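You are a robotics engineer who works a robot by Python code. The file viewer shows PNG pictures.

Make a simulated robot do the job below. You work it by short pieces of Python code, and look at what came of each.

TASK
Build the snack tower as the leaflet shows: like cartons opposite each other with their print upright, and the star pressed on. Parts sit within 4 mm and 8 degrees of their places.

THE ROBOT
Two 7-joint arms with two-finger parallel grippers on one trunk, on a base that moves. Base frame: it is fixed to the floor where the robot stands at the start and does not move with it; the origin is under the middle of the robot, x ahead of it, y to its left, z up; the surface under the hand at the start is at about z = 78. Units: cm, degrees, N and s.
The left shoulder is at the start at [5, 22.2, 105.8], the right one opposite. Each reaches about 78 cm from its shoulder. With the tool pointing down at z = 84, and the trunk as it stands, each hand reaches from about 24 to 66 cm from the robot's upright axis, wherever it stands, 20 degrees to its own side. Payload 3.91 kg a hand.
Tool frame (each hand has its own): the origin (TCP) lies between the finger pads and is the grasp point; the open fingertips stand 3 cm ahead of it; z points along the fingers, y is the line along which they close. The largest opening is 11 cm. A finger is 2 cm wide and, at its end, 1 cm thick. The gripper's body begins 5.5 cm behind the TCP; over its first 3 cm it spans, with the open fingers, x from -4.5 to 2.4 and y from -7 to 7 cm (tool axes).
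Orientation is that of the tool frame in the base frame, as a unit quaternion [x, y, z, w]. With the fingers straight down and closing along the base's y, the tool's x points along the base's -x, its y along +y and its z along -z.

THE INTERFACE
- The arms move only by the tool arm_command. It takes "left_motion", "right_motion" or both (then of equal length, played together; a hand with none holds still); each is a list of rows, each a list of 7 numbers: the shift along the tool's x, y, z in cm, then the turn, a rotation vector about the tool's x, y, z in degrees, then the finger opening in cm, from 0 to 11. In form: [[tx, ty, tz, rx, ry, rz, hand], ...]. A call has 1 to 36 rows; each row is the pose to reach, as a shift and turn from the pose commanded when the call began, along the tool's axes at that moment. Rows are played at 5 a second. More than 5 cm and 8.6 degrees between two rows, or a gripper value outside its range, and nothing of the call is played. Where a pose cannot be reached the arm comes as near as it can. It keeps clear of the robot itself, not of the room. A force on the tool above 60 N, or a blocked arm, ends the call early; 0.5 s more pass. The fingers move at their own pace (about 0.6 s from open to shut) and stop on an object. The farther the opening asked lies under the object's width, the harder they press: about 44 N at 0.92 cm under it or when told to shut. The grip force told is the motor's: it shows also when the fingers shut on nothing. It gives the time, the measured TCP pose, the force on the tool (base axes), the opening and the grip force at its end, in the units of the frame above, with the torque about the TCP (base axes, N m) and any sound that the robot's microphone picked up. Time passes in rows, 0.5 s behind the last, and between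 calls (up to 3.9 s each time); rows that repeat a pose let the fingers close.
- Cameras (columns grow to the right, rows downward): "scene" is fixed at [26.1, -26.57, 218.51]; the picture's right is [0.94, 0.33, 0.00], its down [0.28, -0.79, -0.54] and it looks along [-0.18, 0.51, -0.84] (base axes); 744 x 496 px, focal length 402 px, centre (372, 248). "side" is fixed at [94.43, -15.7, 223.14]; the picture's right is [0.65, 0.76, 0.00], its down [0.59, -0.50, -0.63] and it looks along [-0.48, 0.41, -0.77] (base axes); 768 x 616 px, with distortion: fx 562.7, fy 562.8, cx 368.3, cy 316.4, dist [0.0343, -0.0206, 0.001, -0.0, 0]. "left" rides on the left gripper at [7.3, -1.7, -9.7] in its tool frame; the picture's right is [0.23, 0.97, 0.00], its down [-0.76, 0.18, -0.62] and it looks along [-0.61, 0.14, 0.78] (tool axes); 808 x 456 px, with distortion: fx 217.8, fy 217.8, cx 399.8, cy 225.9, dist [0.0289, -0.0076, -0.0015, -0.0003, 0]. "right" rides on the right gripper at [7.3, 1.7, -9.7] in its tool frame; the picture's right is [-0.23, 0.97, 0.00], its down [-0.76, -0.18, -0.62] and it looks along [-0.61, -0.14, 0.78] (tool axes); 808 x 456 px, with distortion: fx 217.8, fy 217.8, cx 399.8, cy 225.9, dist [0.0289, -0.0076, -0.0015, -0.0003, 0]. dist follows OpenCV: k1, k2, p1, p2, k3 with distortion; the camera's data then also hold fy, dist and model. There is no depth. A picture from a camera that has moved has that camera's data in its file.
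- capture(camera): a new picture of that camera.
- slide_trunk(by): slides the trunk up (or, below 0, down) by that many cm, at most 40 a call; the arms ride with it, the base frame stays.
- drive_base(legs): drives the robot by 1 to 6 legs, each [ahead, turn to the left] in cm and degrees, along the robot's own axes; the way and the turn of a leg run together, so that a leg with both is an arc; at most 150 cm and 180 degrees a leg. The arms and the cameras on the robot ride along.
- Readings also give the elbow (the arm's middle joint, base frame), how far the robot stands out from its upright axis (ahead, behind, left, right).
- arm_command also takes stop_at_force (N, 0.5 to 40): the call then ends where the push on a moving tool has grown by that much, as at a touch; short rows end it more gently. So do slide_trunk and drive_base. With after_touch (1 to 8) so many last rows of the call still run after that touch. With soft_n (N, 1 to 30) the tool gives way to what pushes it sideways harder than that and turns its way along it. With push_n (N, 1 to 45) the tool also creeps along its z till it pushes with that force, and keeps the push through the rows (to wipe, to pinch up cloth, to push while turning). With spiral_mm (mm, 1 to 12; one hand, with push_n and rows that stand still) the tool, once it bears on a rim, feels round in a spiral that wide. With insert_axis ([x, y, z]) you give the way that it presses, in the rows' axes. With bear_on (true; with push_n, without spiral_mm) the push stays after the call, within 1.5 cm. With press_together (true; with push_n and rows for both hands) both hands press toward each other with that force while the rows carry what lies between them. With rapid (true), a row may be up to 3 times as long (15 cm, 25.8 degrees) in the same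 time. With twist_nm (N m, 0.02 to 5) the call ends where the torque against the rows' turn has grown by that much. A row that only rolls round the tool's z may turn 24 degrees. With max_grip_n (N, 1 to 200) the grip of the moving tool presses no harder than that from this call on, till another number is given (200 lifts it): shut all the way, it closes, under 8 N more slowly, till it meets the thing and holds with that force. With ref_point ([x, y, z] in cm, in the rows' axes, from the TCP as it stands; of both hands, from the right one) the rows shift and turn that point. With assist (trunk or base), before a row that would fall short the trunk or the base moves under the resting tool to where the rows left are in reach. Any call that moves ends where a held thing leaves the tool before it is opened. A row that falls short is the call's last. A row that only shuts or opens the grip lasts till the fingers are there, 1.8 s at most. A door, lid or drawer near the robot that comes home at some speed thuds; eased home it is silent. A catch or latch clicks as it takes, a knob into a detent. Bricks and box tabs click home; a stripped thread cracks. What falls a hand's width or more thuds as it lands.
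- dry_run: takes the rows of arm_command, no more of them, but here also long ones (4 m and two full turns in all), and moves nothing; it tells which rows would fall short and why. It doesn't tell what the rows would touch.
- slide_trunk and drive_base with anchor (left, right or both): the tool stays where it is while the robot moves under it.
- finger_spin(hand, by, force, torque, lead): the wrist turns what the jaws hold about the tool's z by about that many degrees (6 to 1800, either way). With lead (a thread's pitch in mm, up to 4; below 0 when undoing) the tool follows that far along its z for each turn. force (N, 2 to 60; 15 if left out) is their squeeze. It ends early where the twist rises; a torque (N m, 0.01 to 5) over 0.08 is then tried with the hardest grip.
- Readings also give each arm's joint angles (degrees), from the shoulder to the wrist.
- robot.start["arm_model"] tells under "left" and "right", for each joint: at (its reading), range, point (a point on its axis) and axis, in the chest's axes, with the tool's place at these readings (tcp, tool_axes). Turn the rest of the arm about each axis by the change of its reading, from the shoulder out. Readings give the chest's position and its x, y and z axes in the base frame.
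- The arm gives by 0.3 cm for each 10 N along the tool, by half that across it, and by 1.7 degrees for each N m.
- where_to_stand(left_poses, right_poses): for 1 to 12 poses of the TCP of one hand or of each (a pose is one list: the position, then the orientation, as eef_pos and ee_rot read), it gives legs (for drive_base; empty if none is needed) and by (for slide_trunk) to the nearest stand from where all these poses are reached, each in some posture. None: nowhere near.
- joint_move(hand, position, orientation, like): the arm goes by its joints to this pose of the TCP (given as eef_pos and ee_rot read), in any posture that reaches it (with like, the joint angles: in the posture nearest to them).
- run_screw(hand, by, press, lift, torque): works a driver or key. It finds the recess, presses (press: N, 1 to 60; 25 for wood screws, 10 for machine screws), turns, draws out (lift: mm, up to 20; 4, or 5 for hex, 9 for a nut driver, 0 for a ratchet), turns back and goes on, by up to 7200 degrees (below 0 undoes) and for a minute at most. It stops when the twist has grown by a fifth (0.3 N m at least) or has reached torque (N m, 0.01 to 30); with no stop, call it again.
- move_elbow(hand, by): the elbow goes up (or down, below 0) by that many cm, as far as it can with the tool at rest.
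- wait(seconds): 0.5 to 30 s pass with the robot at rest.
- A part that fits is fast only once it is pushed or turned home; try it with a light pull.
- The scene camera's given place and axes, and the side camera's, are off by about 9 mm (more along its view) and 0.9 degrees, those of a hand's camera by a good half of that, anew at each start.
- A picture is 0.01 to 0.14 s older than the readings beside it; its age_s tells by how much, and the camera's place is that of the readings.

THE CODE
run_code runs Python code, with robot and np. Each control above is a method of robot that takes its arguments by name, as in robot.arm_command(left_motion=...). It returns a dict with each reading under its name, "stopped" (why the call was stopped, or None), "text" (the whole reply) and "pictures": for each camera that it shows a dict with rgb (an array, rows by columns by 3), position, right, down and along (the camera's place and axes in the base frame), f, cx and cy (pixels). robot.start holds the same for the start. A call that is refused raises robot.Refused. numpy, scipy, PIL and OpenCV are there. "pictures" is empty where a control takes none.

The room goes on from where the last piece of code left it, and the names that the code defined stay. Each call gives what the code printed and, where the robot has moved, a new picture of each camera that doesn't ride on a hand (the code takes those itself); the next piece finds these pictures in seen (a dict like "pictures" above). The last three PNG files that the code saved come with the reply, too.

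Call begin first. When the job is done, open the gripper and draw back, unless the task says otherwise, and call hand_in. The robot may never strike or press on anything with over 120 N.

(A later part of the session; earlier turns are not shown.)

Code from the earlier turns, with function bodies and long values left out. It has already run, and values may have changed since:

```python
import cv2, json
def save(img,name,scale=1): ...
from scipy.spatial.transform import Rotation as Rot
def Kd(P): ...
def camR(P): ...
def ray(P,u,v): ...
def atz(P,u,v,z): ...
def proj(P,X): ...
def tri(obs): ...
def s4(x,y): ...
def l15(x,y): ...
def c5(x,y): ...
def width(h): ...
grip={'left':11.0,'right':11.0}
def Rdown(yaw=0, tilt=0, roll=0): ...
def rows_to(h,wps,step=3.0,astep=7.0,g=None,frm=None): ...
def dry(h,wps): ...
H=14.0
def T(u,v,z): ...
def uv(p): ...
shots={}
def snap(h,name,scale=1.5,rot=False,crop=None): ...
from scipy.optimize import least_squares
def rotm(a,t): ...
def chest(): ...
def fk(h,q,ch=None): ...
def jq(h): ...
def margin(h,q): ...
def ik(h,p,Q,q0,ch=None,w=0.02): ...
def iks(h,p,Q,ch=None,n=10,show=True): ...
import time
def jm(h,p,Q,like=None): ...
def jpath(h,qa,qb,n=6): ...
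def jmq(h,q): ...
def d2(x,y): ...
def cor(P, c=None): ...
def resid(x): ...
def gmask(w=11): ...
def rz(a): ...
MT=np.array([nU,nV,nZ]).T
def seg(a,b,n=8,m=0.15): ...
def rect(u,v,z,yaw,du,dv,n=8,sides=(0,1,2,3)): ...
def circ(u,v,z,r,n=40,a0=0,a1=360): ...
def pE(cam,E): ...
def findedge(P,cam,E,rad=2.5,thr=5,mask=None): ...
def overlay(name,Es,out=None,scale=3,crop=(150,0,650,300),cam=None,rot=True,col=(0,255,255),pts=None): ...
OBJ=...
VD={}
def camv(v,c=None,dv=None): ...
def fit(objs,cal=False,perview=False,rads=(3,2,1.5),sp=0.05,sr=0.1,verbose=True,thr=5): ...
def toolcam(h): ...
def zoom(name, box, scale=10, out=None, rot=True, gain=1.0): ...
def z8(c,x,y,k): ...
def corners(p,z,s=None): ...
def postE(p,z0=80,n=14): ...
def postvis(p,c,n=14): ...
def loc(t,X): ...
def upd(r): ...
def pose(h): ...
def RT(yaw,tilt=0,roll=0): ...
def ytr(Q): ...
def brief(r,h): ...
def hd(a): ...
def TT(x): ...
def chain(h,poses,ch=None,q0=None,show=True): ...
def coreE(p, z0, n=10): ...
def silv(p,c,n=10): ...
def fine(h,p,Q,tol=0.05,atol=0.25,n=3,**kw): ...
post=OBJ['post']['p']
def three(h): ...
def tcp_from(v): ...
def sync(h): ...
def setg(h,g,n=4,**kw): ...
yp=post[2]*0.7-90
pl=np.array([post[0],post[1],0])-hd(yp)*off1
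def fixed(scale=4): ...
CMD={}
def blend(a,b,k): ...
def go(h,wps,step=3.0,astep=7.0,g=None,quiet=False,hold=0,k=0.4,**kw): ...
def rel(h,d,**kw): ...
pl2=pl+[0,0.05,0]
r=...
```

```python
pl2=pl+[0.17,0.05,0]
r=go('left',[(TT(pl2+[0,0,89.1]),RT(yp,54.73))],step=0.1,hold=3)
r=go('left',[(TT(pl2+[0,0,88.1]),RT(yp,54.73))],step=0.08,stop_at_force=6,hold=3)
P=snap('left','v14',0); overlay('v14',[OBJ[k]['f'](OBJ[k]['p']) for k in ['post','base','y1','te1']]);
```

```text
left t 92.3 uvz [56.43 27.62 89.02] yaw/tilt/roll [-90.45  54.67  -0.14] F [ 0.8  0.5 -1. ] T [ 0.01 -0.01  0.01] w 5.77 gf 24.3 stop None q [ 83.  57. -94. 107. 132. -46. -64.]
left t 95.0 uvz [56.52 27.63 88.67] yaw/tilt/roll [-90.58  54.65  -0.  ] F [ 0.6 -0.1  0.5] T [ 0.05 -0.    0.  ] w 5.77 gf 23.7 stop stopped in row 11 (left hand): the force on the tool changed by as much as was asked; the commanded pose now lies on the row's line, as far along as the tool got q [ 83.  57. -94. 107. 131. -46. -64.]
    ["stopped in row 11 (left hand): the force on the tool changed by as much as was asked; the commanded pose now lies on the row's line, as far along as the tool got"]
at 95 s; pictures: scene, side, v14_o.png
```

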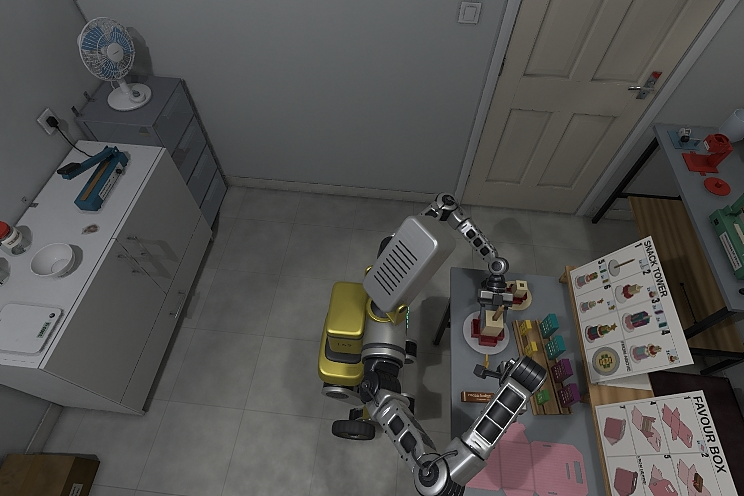

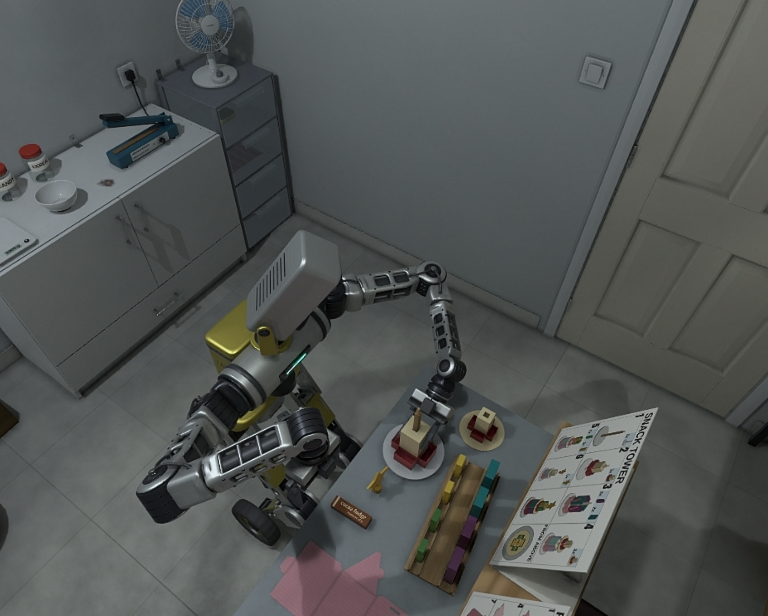

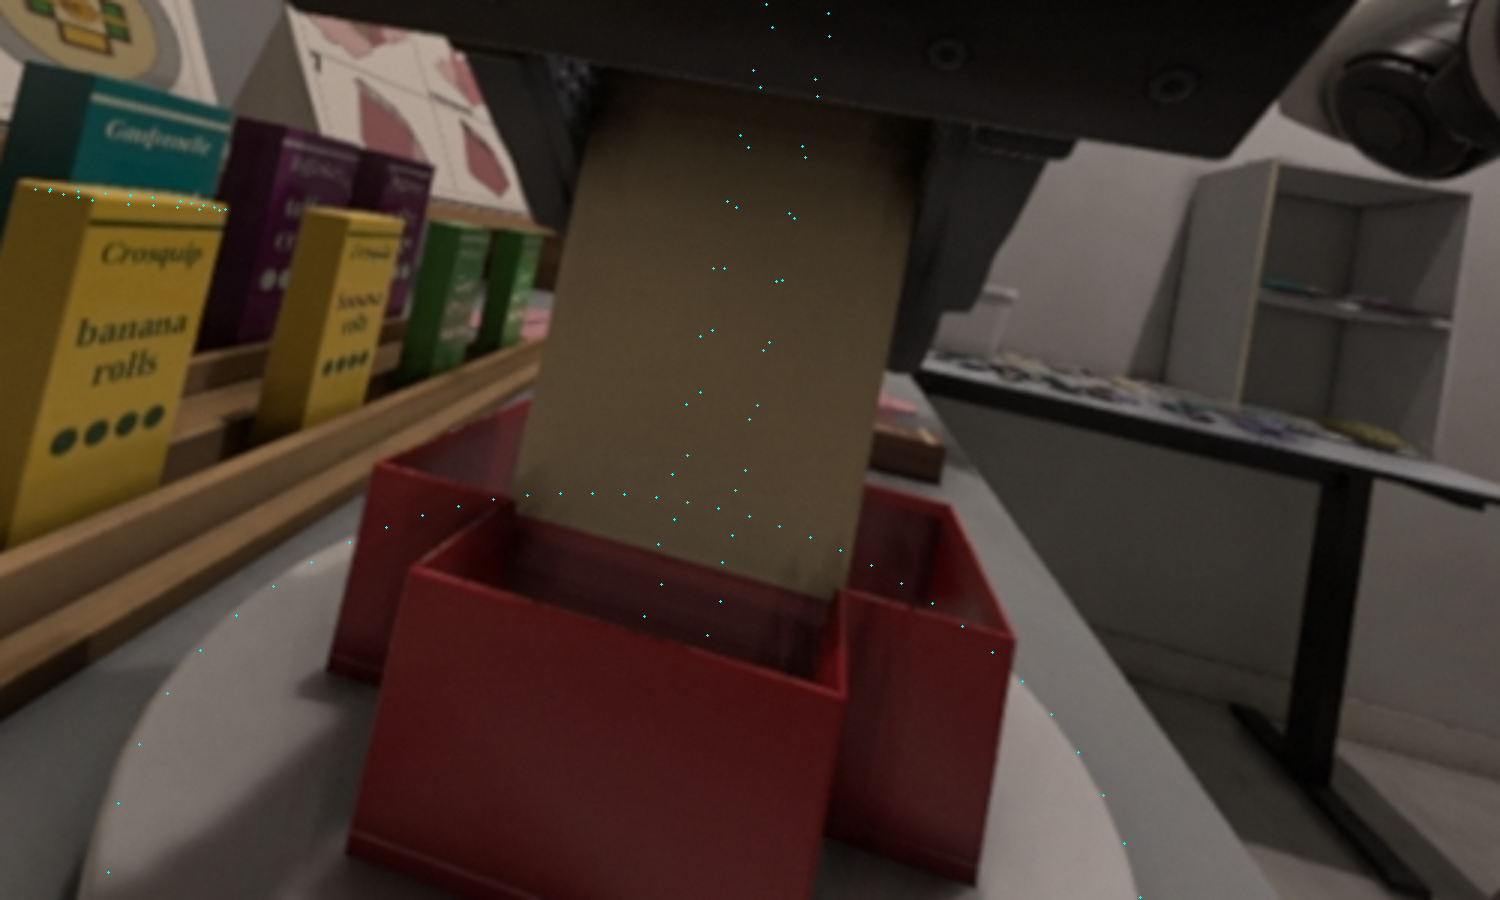

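```python
r=setg('left',8.5,4)
r=rel('left',[0,7,5],step=1.5)
P=snap('left','v15',0)
r=go('left',[(T(56.5,38,104),RT(-90,25))],g=11,hold=2)
P=snap('left','v16',0)
r=go('left',[(T(58,34,109),RT(-50,5)),(T(58,27,108),RT(0,0))],hold=2)
P=snap('left','v17',0)
print(uv(chest()[0]))
T1=dict(OBJ['t1'],p=[56.45,26.89,91.2,-0.4,5.82,1.5],v=['v15','v16','v17'])
save(np.vstack([overlay(v,[T1['f'](T1['p']),OBJ['base']['f'](OBJ['base']['p'])],out=False,scale=2.2,crop=(150,0,650,260)) for v in['v15','v16','v17']]),'ov.png')
```

```text
left t 96.2 uvz [56.5  27.62 88.67] yaw/tilt/roll [-90.55  54.66  -0.05] F [0.5 0.6 0.3] T [-0.   -0.02  0.04] w 8.46 gf 0.0 stop None q [ 83.  57. -94. 107. 131. -46. -64.]
left t 97.8 uvz [56.58 34.64 93.46] yaw/tilt/roll [-90.55  54.69   0.01] F [-0.4  0.2 -0.3] T [ 0.02 -0.01 -0.01] w 8.46 gf 0.0 stop None q [ 85.  67. -88. 105. 137. -59. -68.]
left t 99.4 uvz [ 56.51  37.96 104.1 ] yaw/tilt/roll [-90.13  24.85   0.33] F [ 0.3 -0.3 -0.5] T [-0.04  0.03  0.04] w 10.96 gf 0.1 stop None q [110.  58. -88. 101. 122. -88. -43.]
left t 102.9 uvz [ 58.    26.97 108.01] yaw/tilt/roll [ 0.17  0.14 -0.26] F [-0.3 -0.4  0. ] T [ 0.01 -0.02 -0.01] w 10.96 gf 0.1 stop None q [ 128.   25. -104.   87.  124.  -95.   59.]
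[ 14.61  17.27 106.7 ]
at 103 s; pictures: scene, side, ov.png
```

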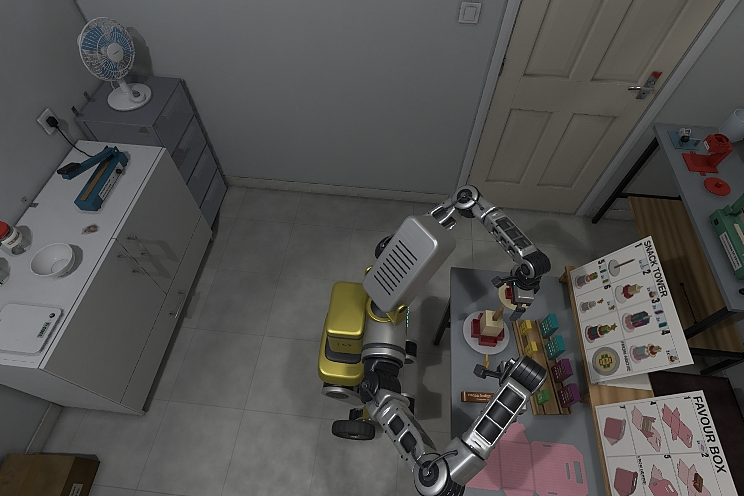

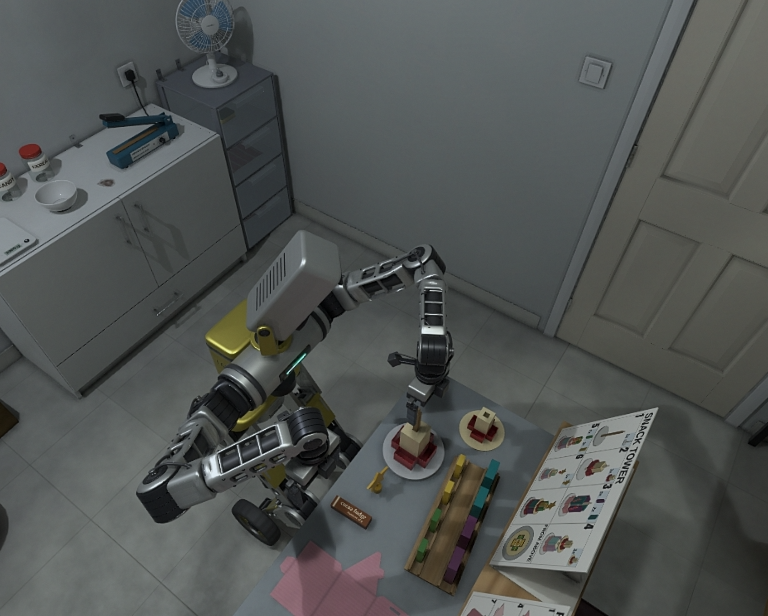

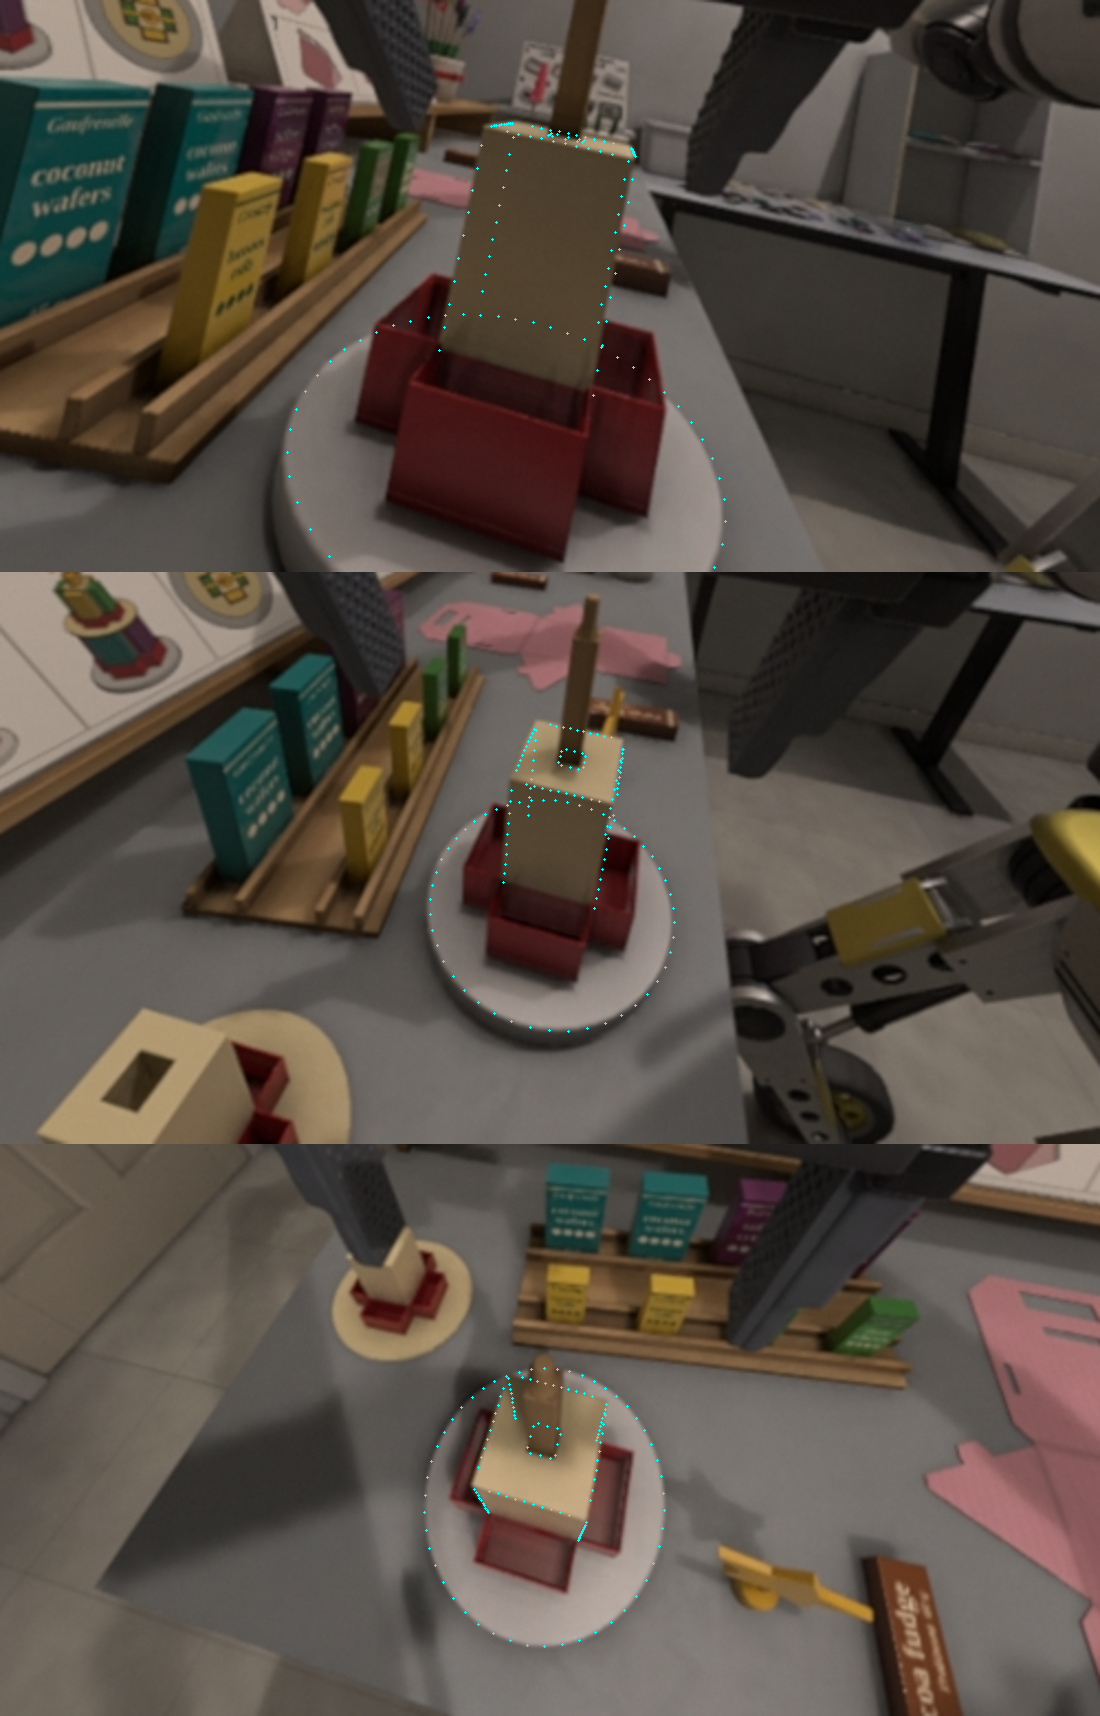

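```python
# box: (centre, R, half sizes) in table axes
def bx(c,Rm,hs): return (np.array(c,float),np.array(Rm),np.array(hs,float))
def boxE(b,dens=1.2,which='tvb',ns=None):
    c,Rm,hs=b; sg=np.array([[1,1],[1,-1],[-1,-1],[-1,1]])
    top=np.c_[sg*hs[:2],np.full(4,hs[2])]@Rm.T+c; bot=np.c_[sg*hs[:2],np.full(4,-hs[2])]@Rm.T+c; o=[]
    ns=ns or (7,4,10)
    for i in range(4):
        n=ns[i%2]
        if 't' in which: o.append(seg(top[i],top[(i+1)%4],n))
        if 'b' in which: o.append(seg(bot[i],bot[(i+1)%4],n))
        if 'v' in which: o.append(seg(bot[i],top[i],ns[2],0.08))
    return np.vstack(o)
def hidden(X,cpos,boxes,eps=0.04):
    hid=np.zeros(len(X),bool)
    for c,Rm,hs in boxes:
        o=(cpos-c)@Rm; d=(X-c)@Rm-o; hs=hs-eps
        with np.errstate(divide='ignore',invalid='ignore'):
            a=(-hs-o)/d; b=(hs-o)/d
        t0=np.minimum(a,b).max(1); t1_=np.maximum(a,b).min(1); hid|=(t0<t1_)&(t0<1)&(t1_>0)
    return hid
def tierboxes(p): # u,v,ztop,yaw,side,R,W,zrim,zbot
    u,v,zt,yaw,s,Rr,W,zr,zb=p[:9]; B=[bx([u,v,(zt+zb)/2],rz(yaw),[s/2,s/2,(zt-zb)/2])]
    for k in range(4): B.append(bx(np.array([u,v,(zr+zb)/2])+hd(yaw+90*k)*(Rr+s/2)/2,rz(yaw+90*k),[(Rr-s/2)/2,W/2,(zr-zb)/2]))
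    return B
def tierE(p):
    B=tierboxes(p); o=[boxE(B[0],which='tv',ns=(8,8,12))]
    for b in B[1:]:
        c,Rm,hs=b; P_=lambda x,y,z: c+Rm@(np.array([x,y,z])*hs)
        o+=[seg(P_(1,1,1),P_(1,-1,1),7),seg(P_(-1,1,1),P_(1,1,1),3,.25),seg(P_(-1,-1,1),P_(1,-1,1),3,.25),seg(P_(1,1,-1),P_(1,1,1),4,.2),seg(P_(1,-1,-1),P_(1,-1,1),4,.2)]
    return np.vstack(o)
def tiersil(p,c):
    # rim edges count only where they are outlines (their outer wall faces away)
    B=tierboxes(p); o=[np.ones(80,bool)]
    for b in B[1:]:
        q=(c-b[0])@b[1]; hs=b[2]
        o+=[np.full(7,q[0]<hs[0]),np.full(3,q[1]<hs[1]),np.full(3,q[1]>-hs[1]),np.full(4,(q[0]>hs[0])!=(q[1]>hs[1])),np.full(4,(q[0]>hs[0])!=(q[1]<-hs[1]))]
    return np.concatenate(o)
WORLD={}
def occ(skip=None):
    return [b for k,f in WORLD.items() if k!=skip for b in f()]
postbox=lambda:[bx([post[0],post[1],90.5],np.eye(3),[.75,.75,11.5])]
WORLD['post']=postbox
def mktier(name,p,views,s=None):
    o=dict(p=np.array(p,float),f=tierE,v=views,s=s or [1,1,1,5,.3,.3,.3,.5,0.01])
    o['vis']=lambda p,c: ~hidden(tierE(p)[:,:3],c,tierboxes(p)+occ(name))&tiersil(p,c)
    WORLD[name]=lambda:tierboxes(o['p']); return o
def cbox(p): # top centre u,v,z, yaw, pitch, roll, thick,width,height
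    Rm=Rot.from_euler('ZYX',p[3:6],degrees=True).as_matrix(); return bx(np.array(p[:3])-Rm[:,2]*p[8]/2,Rm,np.array(p[6:9])/2)
def mkcarton(name,p,views,s=None,zmin=80.3,which='tv'):
    o=dict(p=np.array(p,float),f=lambda p:boxE(cbox(p),which=which),v=views,s=s or [1,1,1,5,1,1,.2,.2,.001])
    def vis(p,c):
        X=o['f'](p)[:,:3]; return ~hidden(X,c,[cbox(p)]+occ(name))&(X[:,2]>zmin)
    o['vis']=vis; WORLD[name]=lambda:[cbox(o['p'])]; return o
def visE(o,v): 
    E=o['f'](o['p']); return E[o['vis'](o['p'],uv(camv(v)['position']))] if 'vis' in o else E
def show(objs,views,scale=2.2,crop=(150,0,650,260),out='ov',axis=0):
    save(np.concatenate([overlay(v,[visE(o,v) for o in objs.values() if v in o['v']],out=False,scale=scale,crop=crop,cam=camv(v)) for v in views],axis),out+'.png')
# move right hand away, and look at the right end
r=go('right',[(T(45,-12,114),RT(0,0))],hold=1)
r=go('left',[(T(66,20,108),RT(0,8)),(T(71,13,100),RT(5,12))],hold=2)
P=snap('left','v18',2.5,rot=True,crop=(100,0,700,300))
```

```text
right t 104.4 uvz [ 45.06 -12.03 114.04] yaw/tilt/roll [-0.06  0.05  0.08] F [-0.9 -0.2  0.3] T [ 0.01  0.02 -0.03] w 11.0 gf 0.0 stop None q [ 151.   64. -108.  109.  -51.  116. -129.]
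left t 106.5 uvz [70.89 13.04 99.87] yaw/tilt/roll [ 4.94 11.92  0.24] F [-1.   0.6  0. ] T [-0.03  0.03 -0.02] w 10.96 gf 0.1 stop None q [ 112.   -9. -108.   44.  110.  -85.   54.]
at 107 s; pictures: scene, side, v18.png
```

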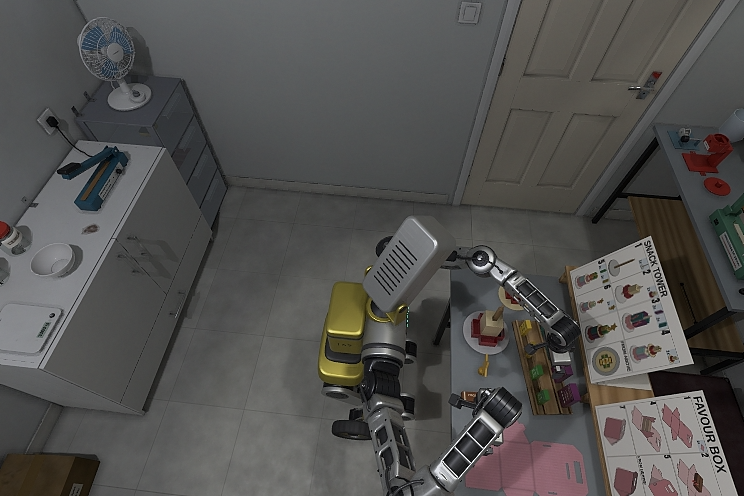

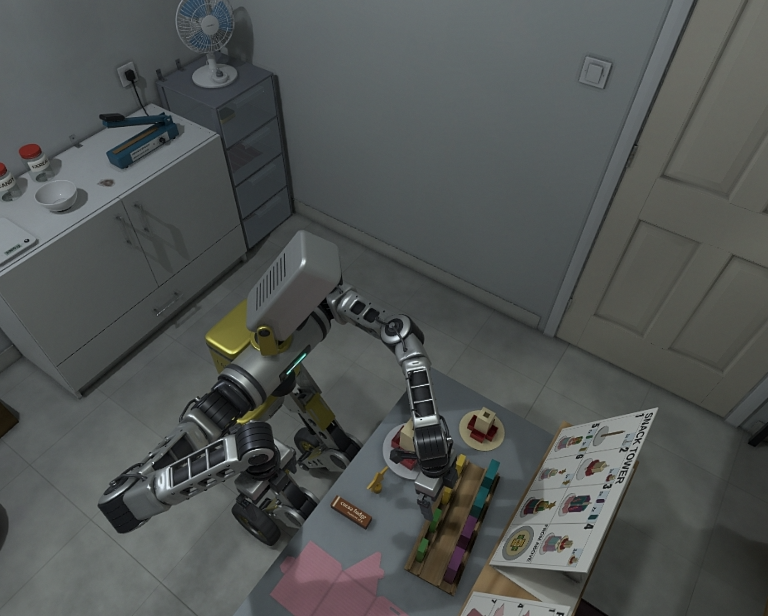

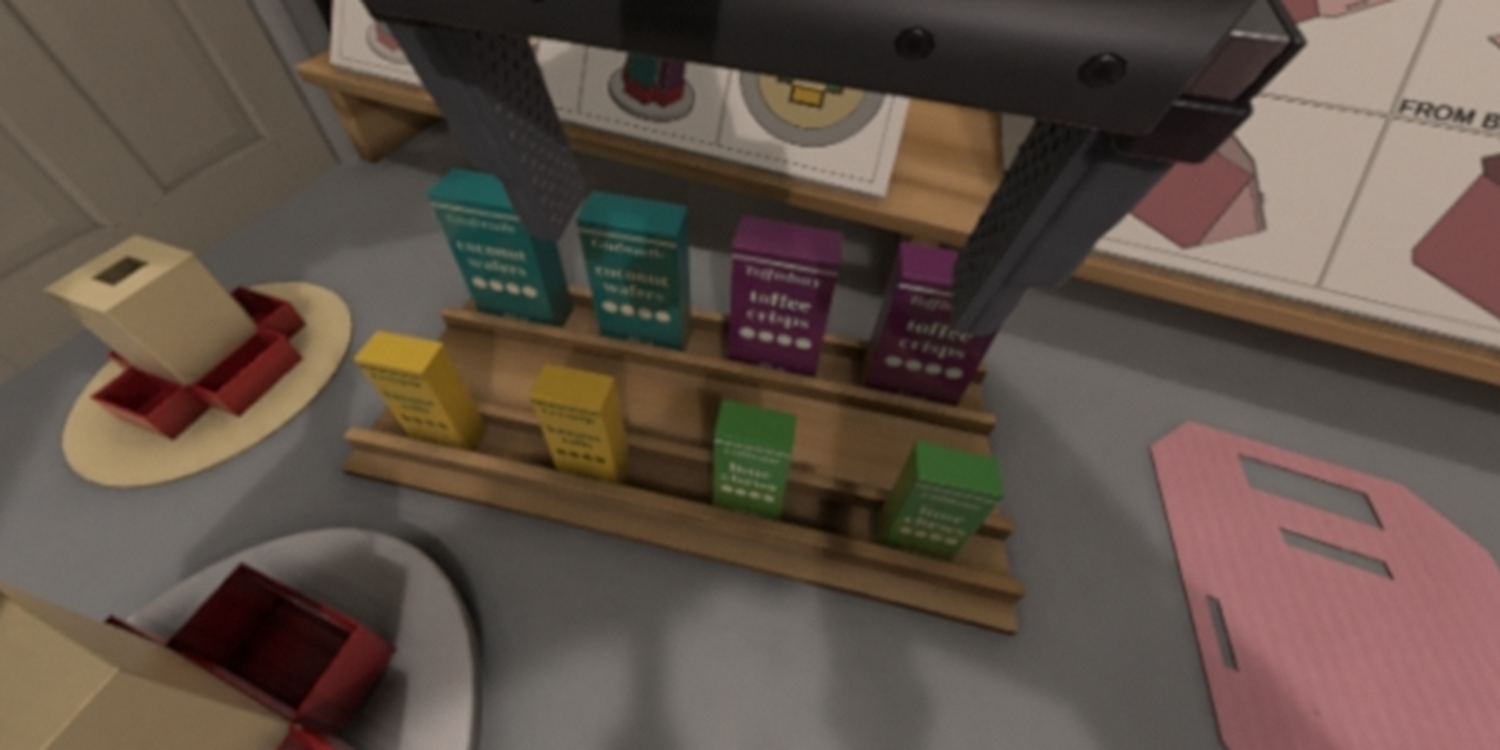

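```python
W={}
ry=7.7; dirv=hd(ry-90)
# first guesses from top corners in v18 / v1
for n,(v,xy,z) in dict(te2=('v18',(634,211),89.33),pu1=('v18',(788,240),89.33),pu2=('v1',(1250,337),89.33),y2=('v18',(574,388),86.69),g1=('v18',(755,425),86.69),g2=('v18',(955,470),86.69)).items(): 
    W[n]=uv(atz(camv(v),*d2(*xy),z)); print(n,W[n])
W['te1']=np.array([77.49,29.42,89.33]);W['y1']=np.array([69.58,28.36,86.69])
CT={}
for n in['te1','te2','pu1','pu2']: CT[n]=mkcarton(n,[*W[n],ry,0,0,2.25,5.2,10.7],['v1','v18','v17']+(['v6','v16','v15'] if n[:2]=='te' else []),s=[1,1,1,5,.3,.3,.2,.2,.001])
for n in['y1','y2','g1','g2']: CT[n]=mkcarton(n,[*W[n],ry,0,0,1.55,3.2,8.0],['v1','v18','v17']+(['v2','v16','v15'] if n[0]=='y' else []),s=[1,1,1,5,.3,.3,.2,.2,.001])
T1=mktier('T1',[56.45,26.89,91.2,-0.4,5.82,5.55,5.8,82.9,79.45],['v15','v16','v17'])
BASE=dict(OBJ['base'],v=['v2','v3','v4','v5','v6','v15','v16','v17'])
BASE['vis']=lambda p,c:~hidden(circ(*p,n=50)[:,:3],c,occ())
T2=mktier('T2',[68.74,43.88,86.75,1.6,3.83,3.75,3.8,80.4,78.22],['v1','v2','v3','v5','v6','v7','v17','v18'])
D2=dict(OBJ['disc2'],v=['v1','v2','v3','v5','v6','v7','v17','v18'])
t0=time.time();ALL=dict(CT,T1=T1,base=BASE,T2=T2,D2=D2)
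fit(ALL,perview=True,sp=0.08,rads=(2.5,1.5));print(time.time()-t0)
show(ALL,['v18','v17','v15'])
```

```text
te2 [79.05 21.67 89.33]
pu1 [79.9  13.68 89.33]
pu2 [80.83  5.63 89.33]
y2 [70.75 20.38 86.69]
g1 [71.81 12.63 86.69]
g2 [72.81  4.76 86.69]
te1 [77.55 29.42 89.49  7.33 -0.01 -0.06  2.19  5.16 10.7 ] +- [0.03 0.02 0.03 0.17 0.14 0.09 0.01 0.01 0.  ] {'v1': (34, 0.11), 'v18': (24, 0.2), 'v17': (36, 0.09), 'v6': (42, 0.14), 'v16': (41, 0.14), 'v15': (49, 0.11)}
te2 [78.65 21.49 89.46  7.01 -0.16 -0.01  2.23  5.14 10.7 ] +- [0.04 0.03 0.03 0.25 0.19 0.13 0.03 0.02 0.  ] {'v1': (36, 0.12), 'v18': (38, 0.11), 'v17': (40, 0.21), 'v16': (36, 0.24), 'v15': (29, 0.14)}
pu1 [79.62 13.6  89.54  7.78 -0.05 -0.26  2.23  5.13 10.7 ] +- [0.05 0.03 0.05 0.4  0.27 0.18 0.03 0.02 0.  ] {'v1': (35, 0.17), 'v18': (38, 0.14), 'v17': (20, 0.2)}
pu2 [80.63  5.72 89.6   7.84 -0.14 -0.33  2.13  5.1  10.7 ] +- [0.05 0.05 0.05 0.33 0.23 0.23 0.02 0.03 0.  ] {'v1': (44, 0.13), 'v18': (27, 0.17)}
y1 [69.61 28.38 86.69  7.45 -0.43 -0.06  1.51  3.2   8.  ] +- [0.02 0.02 0.03 0.22 0.13 0.14 0.01 0.01 0.  ] {'v1': (46, 0.17), 'v18': (45, 0.17), 'v17': (39, 0.16), 'v2': (45, 0.14), 'v16': (44, 0.22), 'v15': (44, 0.22)}
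y2 [70.66 20.45 86.69  7.16 -0.43 -0.16  1.51  3.19  8.  ] +- [0.03 0.03 0.03 0.24 0.15 0.15 0.01 0.01 0.  ] {'v1': (44, 0.11), 'v18': (42, 0.25), 'v17': (39, 0.18), 'v2': (45, 0.17), 'v16': (43, 0.26), 'v15': (37, 0.28)}
g1 [71.67 12.53 86.71  7.17 -0.78 -0.18  1.56  3.16  8.  ] +- [0.03 0.03 0.05 0.48 0.26 0.22 0.01 0.02 0.  ] {'v1': (44, 0.25), 'v18': (39, 0.12)}
g2 [72.77  4.63 86.73  8.02 -0.02 -0.04  1.44  3.12  8.  ] +- [0.04 0.05 0.05 0.31 0.21 0.24 0.01 0.02 0.  ] {'v1': (43, 0.15), 'v18': (42, 0.13), 'v17': (46, 0.2)}
T1 [56.45 26.94 91.31 -0.83  5.82  5.49  5.76 83.04 79.45] +- [0.02 0.02 0.03 0.1  0.01 0.01 0.02 0.04 0.01] {'v15': (86, 0.21), 'v16': (91, 0.12), 'v17': (87, 0.16)}
base [56.48 26.9  79.43  8.44] +- [0.02 0.02 0.04 0.01] {'v2': (23, 0.02), 'v3': (31, 0.04), 'v4': (47, 0.07), 'v5': (39, 0.08), 'v6': (38, 0.12), 'v15': (21, 0.14), 'v16': (38, 0.09), 'v17': (45, 0.08)}
T2 [68.78 43.91 86.7   1.2   3.83  3.8   3.75 80.45 78.22] +- [0.03 0.02 0.03 0.11 0.01 0.01 0.02 0.04 0.01] {'v1': (85, 0.13), 'v2': (93, 0.13), 'v3': (92, 0.13), 'v5': (89, 0.23), 'v6': (66, 0.17), 'v7': (83, 0.24), 'v17': (46, 0.14), 'v18': (81, 0.2)}
D2 [68.79 43.91 78.21  6.4 ] +- [0.03 0.02 0.04 0.01] {'v1': (36, 0.07), 'v2': (38, 0.09), 'v3': (36, 0.1), 'v5': (40, 0.05), 'v6': (34, 0.09), 'v7': (31, 0.07), 'v17': (33, 0.05), 'v18': (34, 0.08)}
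v1 [ 0.08  0.03  0.07 -0.    0.01  0.05]
v15 [-0.08  0.05  0.04  0.03  0.03 -0.04]
v16 [-0.07 -0.02 -0.01  0.06 -0.11 -0.07]
v17 [ 0.02  0.03 -0.02 -0.    0.02 -0.04]
v18 [-0.   -0.08 -0.03  0.11 -0.04 -0.03]
v2 [-0.02  0.08 -0.04 -0.    0.   -0.  ]
v3 [ 0.01  0.03  0.05 -0.05  0.02 -0.05]
v4 [-0.03 -0.04  0.01  0.04 -0.03 -0.02]
v5 [ 0.07  0.02 -0.03 -0.04  0.04  0.05]
v6 [ 0.   -0.01 -0.02 -0.03  0.02 -0.07]
v7 [ 0.01 -0.09  0.01  0.07 -0.01 -0.09]
148.76478147506714
at 107 s; pictures: ov.png
```

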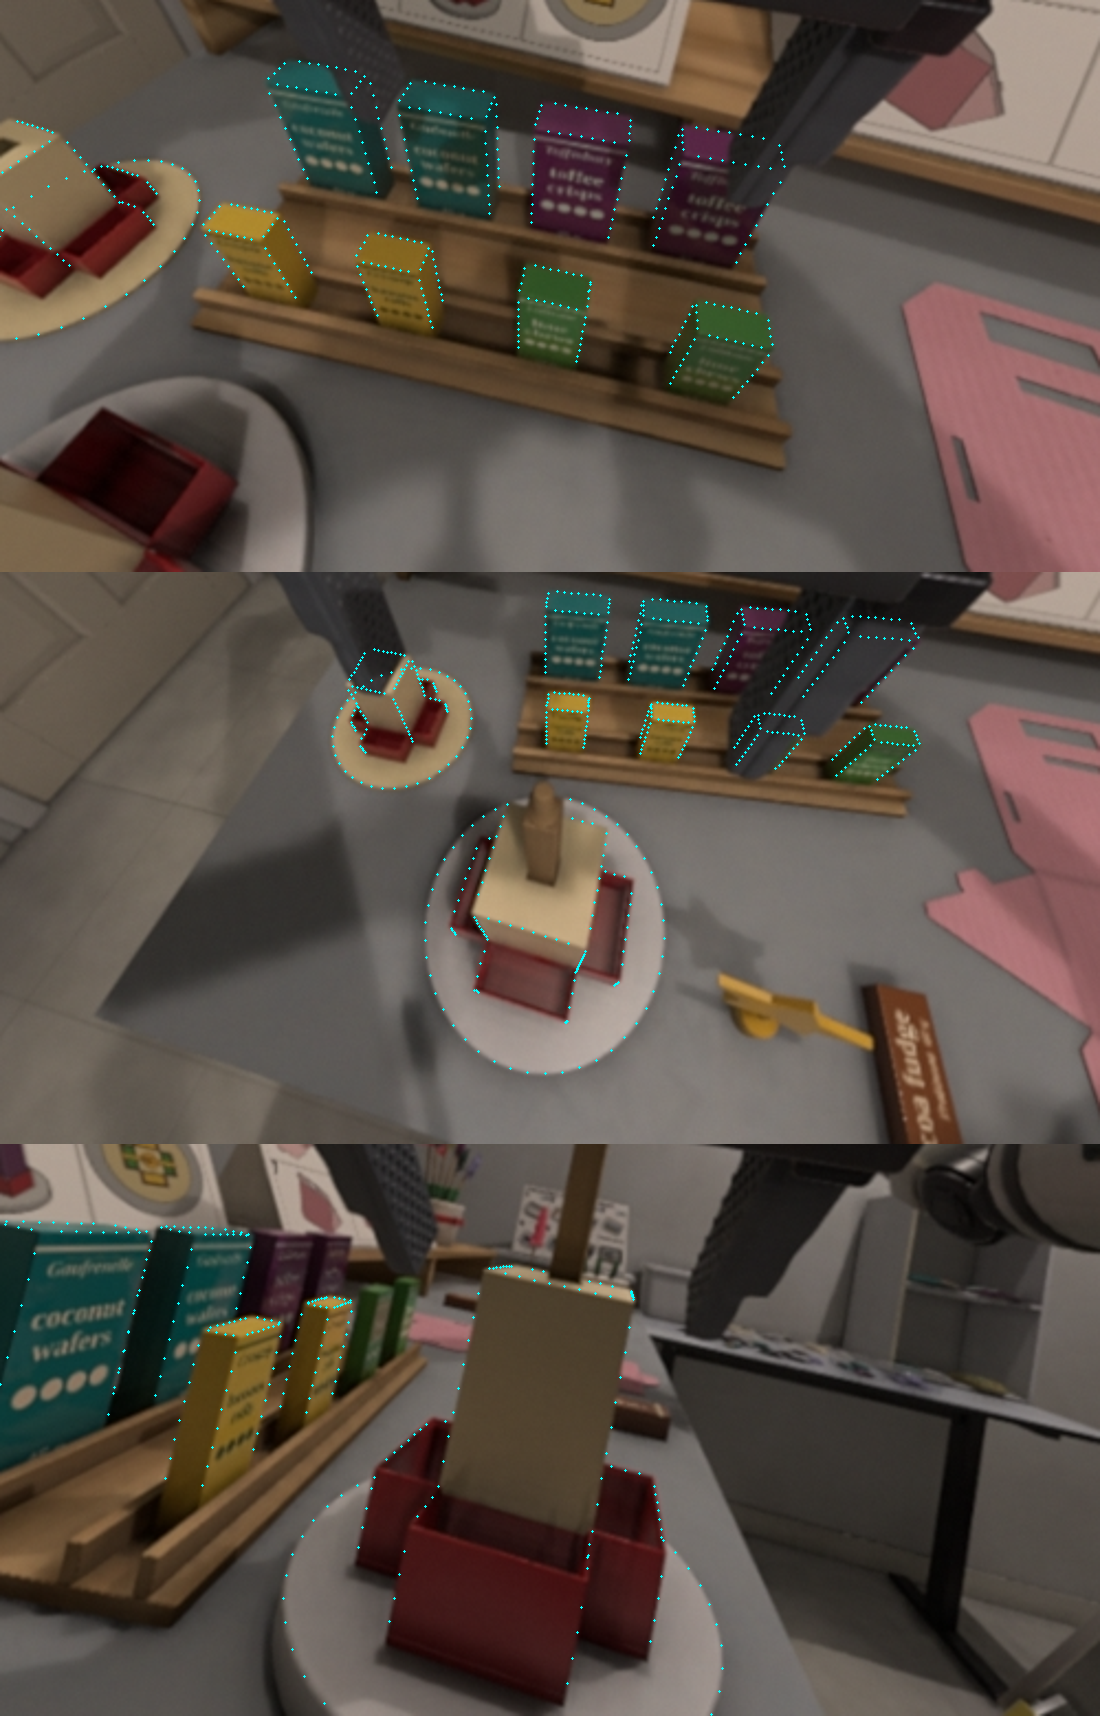

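```python
def tcp_for(top,yaw,tilt,depth,out):
    Q=RT(yaw,tilt); tip=TT(np.array(top)-hd(yaw)*out-[0,0,depth]); return tip-3*Q.apply([0,0,1]),Q
def stand(u,v,a,z): return T(u,v,z),rz(H+a)
def pick(n,dz=0,tilt=20):
    p=CT[n]['p']; return tcp_for(p[:3]+[0,0,dz],7.5,tilt,3,0.05)
def place(yaw,dz=0,tilt=20):
    p=T1['p']; return tcp_for(np.array([p[0],p[1],90.4+dz])-hd(yaw+p[3])*4.14,yaw+p[3],tilt,3,0.05)
def mm(h,ps,ch,q0):
    out=[]
    for p,Q in ps:
        qq=q0.copy(); qq[6]=np.clip(q0[6]+(ytr(Q)[0] if ytr(Q)[0]<120 else ytr(Q)[0]-360),-170,170)
        q,e=ik(h,p,Q,qq,ch); out.append(round(margin(h,q).min()) if e<0.15 else -round(e,1))
    return out
qL=np.array([115,25,-100,75,105,-90,48.])
ps=[pick('te1'),pick('te2'),pick('pu1'),pick('pu2'),place(0),place(0,5),place(-180),place(-180,5),place(-90),place(90)]
t0=time.time()
for st in[(14.6,17.3,0,106.7),(19,17.3,0,106.7),(19,17.3,0,112),(19,17.3,-20,106.7),(21,17.3,-30,106.7),(21,17.3,-30,114)]:
    print(st,mm('left',ps,stand(*st),qL))
print(time.time()-t0)
```

```text
(14.6, 17.3, 0, 106.7) [39, 27, np.float64(-0.3), np.float64(-4.7), 13, 15, 25, 20, 34, 9]
(19, 17.3, 0, 106.7) [39, 33, 17, np.float64(-1.8), 5, 7, 28, 24, 24, 3]
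(19, 17.3, 0, 112) [37, 33, 17, np.float64(-2.0), 5, 5, 32, 29, 24, 0]
(19, 17.3, -20, 106.7) [36, 37, 37, 34, np.float64(-4.7), np.float64(-3.7), 27, 23, 8, 0]
(21, 17.3, -30, 106.7) [27, 35, 35, 37, np.float64(-9.3), np.float64(-8.0), 23, 17, np.float64(-1.0), np.float64(-4.6)]
(21, 17.3, -30, 114) [29, 35, 37, 38, np.float64(-8.5), np.float64(-9.4), 25, 24, np.float64(-0.3), np.float64(-7.0)]
12.010828495025635
at 107 s; pictures: none, as the robot has not moved
```

```python
def gmask_w(w,h='left'):
    m=np.zeros((456,808),np.uint8)
    poly=[(340,-500),(360,0),(375,22),(534,40),(1030,122),(1150,140),(1280,0),(1700,-500)]
    cv2.fillPoly(m,[np.round([d2(*p) for p in poly]).astype(np.int32)],1); m[300:]=1
    if h=='right': m=np.ascontiguousarray(m[:,::-1]); m=np.roll(m,-7,1)
    tc=toolcam(h)
    for s in(1,-1):
        for z0,z1,t0,t1_,xw in[(3.0,0.3,1.0,1.3,1.05),(0.8,-5.5,1.7,2.6,1.2)]:
            pts=[[x*xw,s*(w/2+k*t),z] for x in(1,-1) for z,t in((z0,t0),(z1,t1_)) for k in(0,1)]
            cv2.fillConvexPoly(m,cv2.convexHull(np.round(proj(tc,pts)).astype(np.int32)),1)
    return cv2.dilate(m,np.ones((4,4),np.uint8))
def look(h,name):
    P=snap(h,name,0); P['mask']=gmask_w(width(h),h); P['w']=width(h); VD.pop(name,None); return P
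def fixo(o,views,**kw): return dict(o,v=views,s=[1e-3]*len(o['p']),p=np.array(o['p'],float),**kw)
def locate(v,objs,sp=0.12,sr=0.15,rads=(3.5,2,1.5),verbose=False):
    # camera correction from known things, returns the TCP that the picture implies
    P=shots[v]; Es=[]
    VD[v]=np.zeros(6)
    for o in objs: Es.append(visE(o,v))
    E=np.vstack(Es); x=np.zeros(6)
    for rad in rads:
        q,nn,ok=findedge(P,camv(v,dv=x),E,rad,mask=P.get('mask'))
        def f(x):
            o=((pE(camv(v,dv=x),E[ok])-q[ok])*nn[ok]).sum(1)
            return np.r_[np.sign(o)*0.4*np.sqrt(np.log1p((o/0.4)**2)),x/np.array([sp]*3+[sr]*3)*0.6]
        s=least_squares(f,x,max_nfev=20); x=s.x
    VD[v]=x; t=tcp_from(v)
    print('locate',v,'n',ok.sum(),'med',np.median(np.abs(s.fun[:-6])).round(2),'img tcp',uv(t[0]),ytr(t[1]),'img-read',uv(t[0]-P['tcp'][0]))
    return t
p,Q=pick('te1')
wp=[(T(72,22,100),RT(7.5,18)),(p+[0,0,4.5],Q)]
r=go('left',wp,g=6.6,hold=2)
P=look('left','a1')
t=locate('a1',[CT[k] for k in CT])
im=overlay('a1',[visE(CT[k],'a1') for k in CT],cam=camv('a1'),out=False)
cs,_=cv2.findContours(cv2.resize(P['mask'][0:300,150:650][::-1,::-1],None,fx=3,fy=3,interpolation=cv2.INTER_NEAREST),cv2.RETR_LIST,cv2.CHAIN_APPROX_SIMPLE)
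im=np.ascontiguousarray(im);cv2.drawContours(im,cs,-1,(255,0,0),1);save(im,'ov.png');print(uv(p))
```

```text
left t 108.7 uvz [76.42 29.26 93.76] yaw/tilt/roll [ 7.54 19.83 -0.37] F [0.4 0.  0.6] T [0.02 0.04 0.  ] w 6.58 gf 0.0 stop None q [ 110.   15. -118.   63.  102.  -67.   53.]
locate a1 n 212 med 0.24 img tcp [76.42 29.25 93.73] [ 7.52 19.76 -0.45] img-read [-0.01 -0.01 -0.04]
[76.49 29.28 89.31]
at 109 s; pictures: scene, side, ov.png
```

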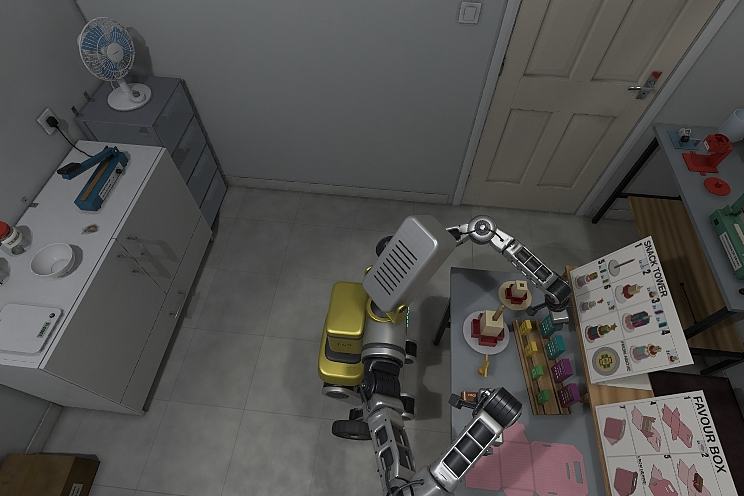

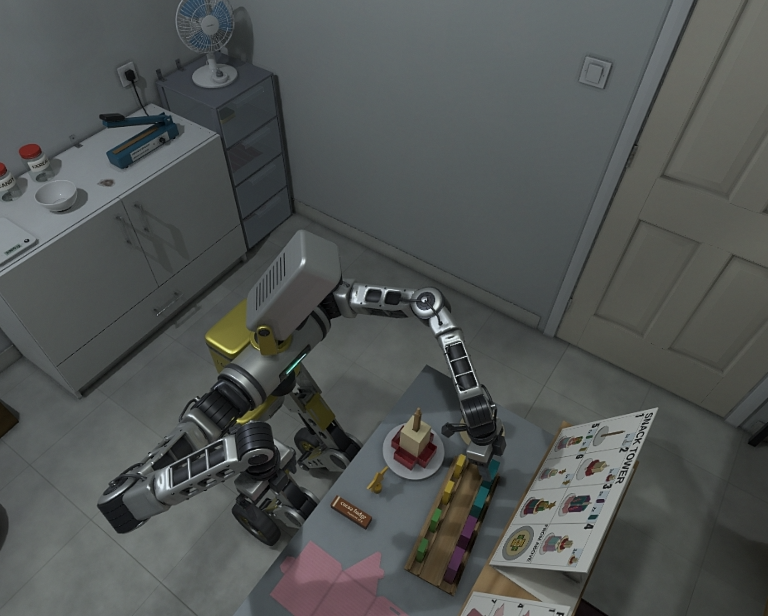

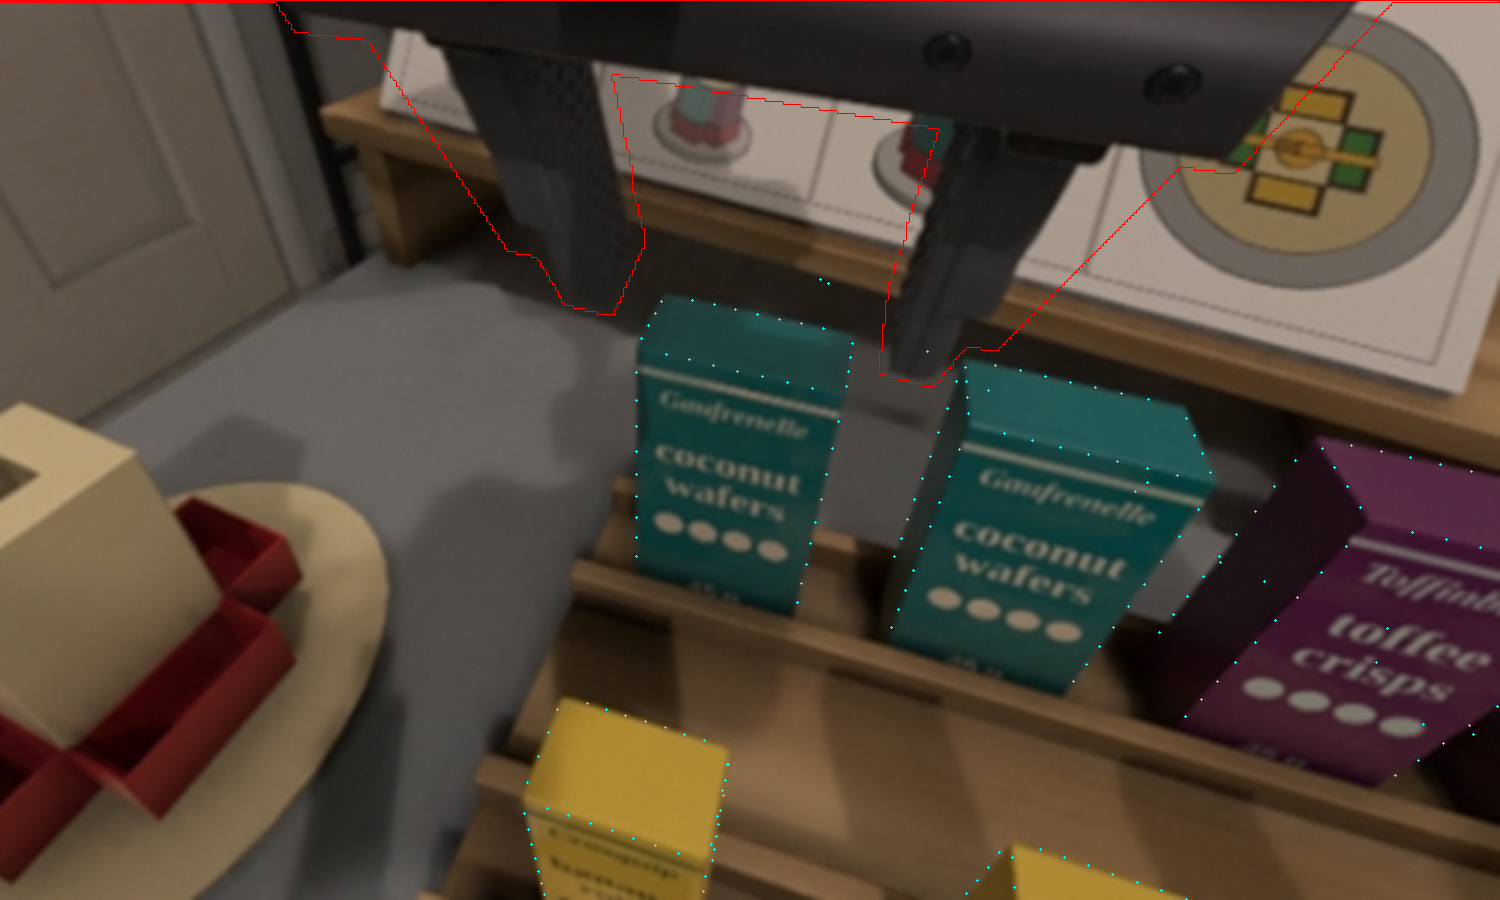

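```python
_fe=findedge
def findedge(P,cam,E,rad=2.5,thr=5,mask=None):
    q,n,ok=_fe(P,cam,E,rad,thr,mask); d=E[:,:3]@MT.T-cam['position']
    return q,n,ok&((d@cam['along'])/np.linalg.norm(d,axis=1)>0.42)
r=go('left',[(p,Q)],step=0.6,stop_at_force=4,hold=2)
P=look('left','a2'); t=locate('a2',[CT[k] for k in CT])
if not r['stopped']:
    r=setg('left',0,6,max_grip_n=14)
    P=look('left','a3'); t3=locate('a3',[CT[k] for k in CT if k!='te1'])
    r=rel('left',[0,0,4],step=0.7,hold=2,stop_at_force=5)
    P=look('left','a4')
    save(np.hstack([overlay(v,[visE(CT['te1'],v)],out=False,scale=2.2,crop=(280,20,520,300),cam=camv(v)) for v in['a2','a3','a4']]),'ov.png')
```

```text
left t 111.0 uvz [76.42 29.26 89.39] yaw/tilt/roll [ 7.35 19.89  0.24] F [-0.5 -0.2  0.6] T [-0.03 -0.02  0.01] w 6.58 gf 0.1 stop None q [ 106.   15. -119.   64.   98.  -63.   55.]
locate a2 n 180 med 0.27 img tcp [76.43 29.23 89.3 ] [ 7.32 19.85  0.04] img-read [ 0.01 -0.03 -0.08]
left t 113.4 uvz [76.42 29.24 89.39] yaw/tilt/roll [ 7.33 19.89  0.17] F [ 0.3 -0.5 -0.3] T [-0.03 -0.    0.  ] w 5.15 gf 12.2 stop None q [ 106.   15. -119.   64.   98.  -63.   55.]
locate a3 n 154 med 0.27 img tcp [76.43 29.23 89.34] [ 7.31 19.91  0.08] img-read [ 0.01 -0.01 -0.05]
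left t 115.6 uvz [76.41 29.26 93.24] yaw/tilt/roll [ 7.37 19.79  0.19] F [-1.  -1.  -0.4] T [0.02 0.   0.02] w 5.15 gf 12.2 stop None q [ 109.   15. -118.   63.  101.  -67.   53.]
at 116 s; pictures: scene, side, ov.png
```

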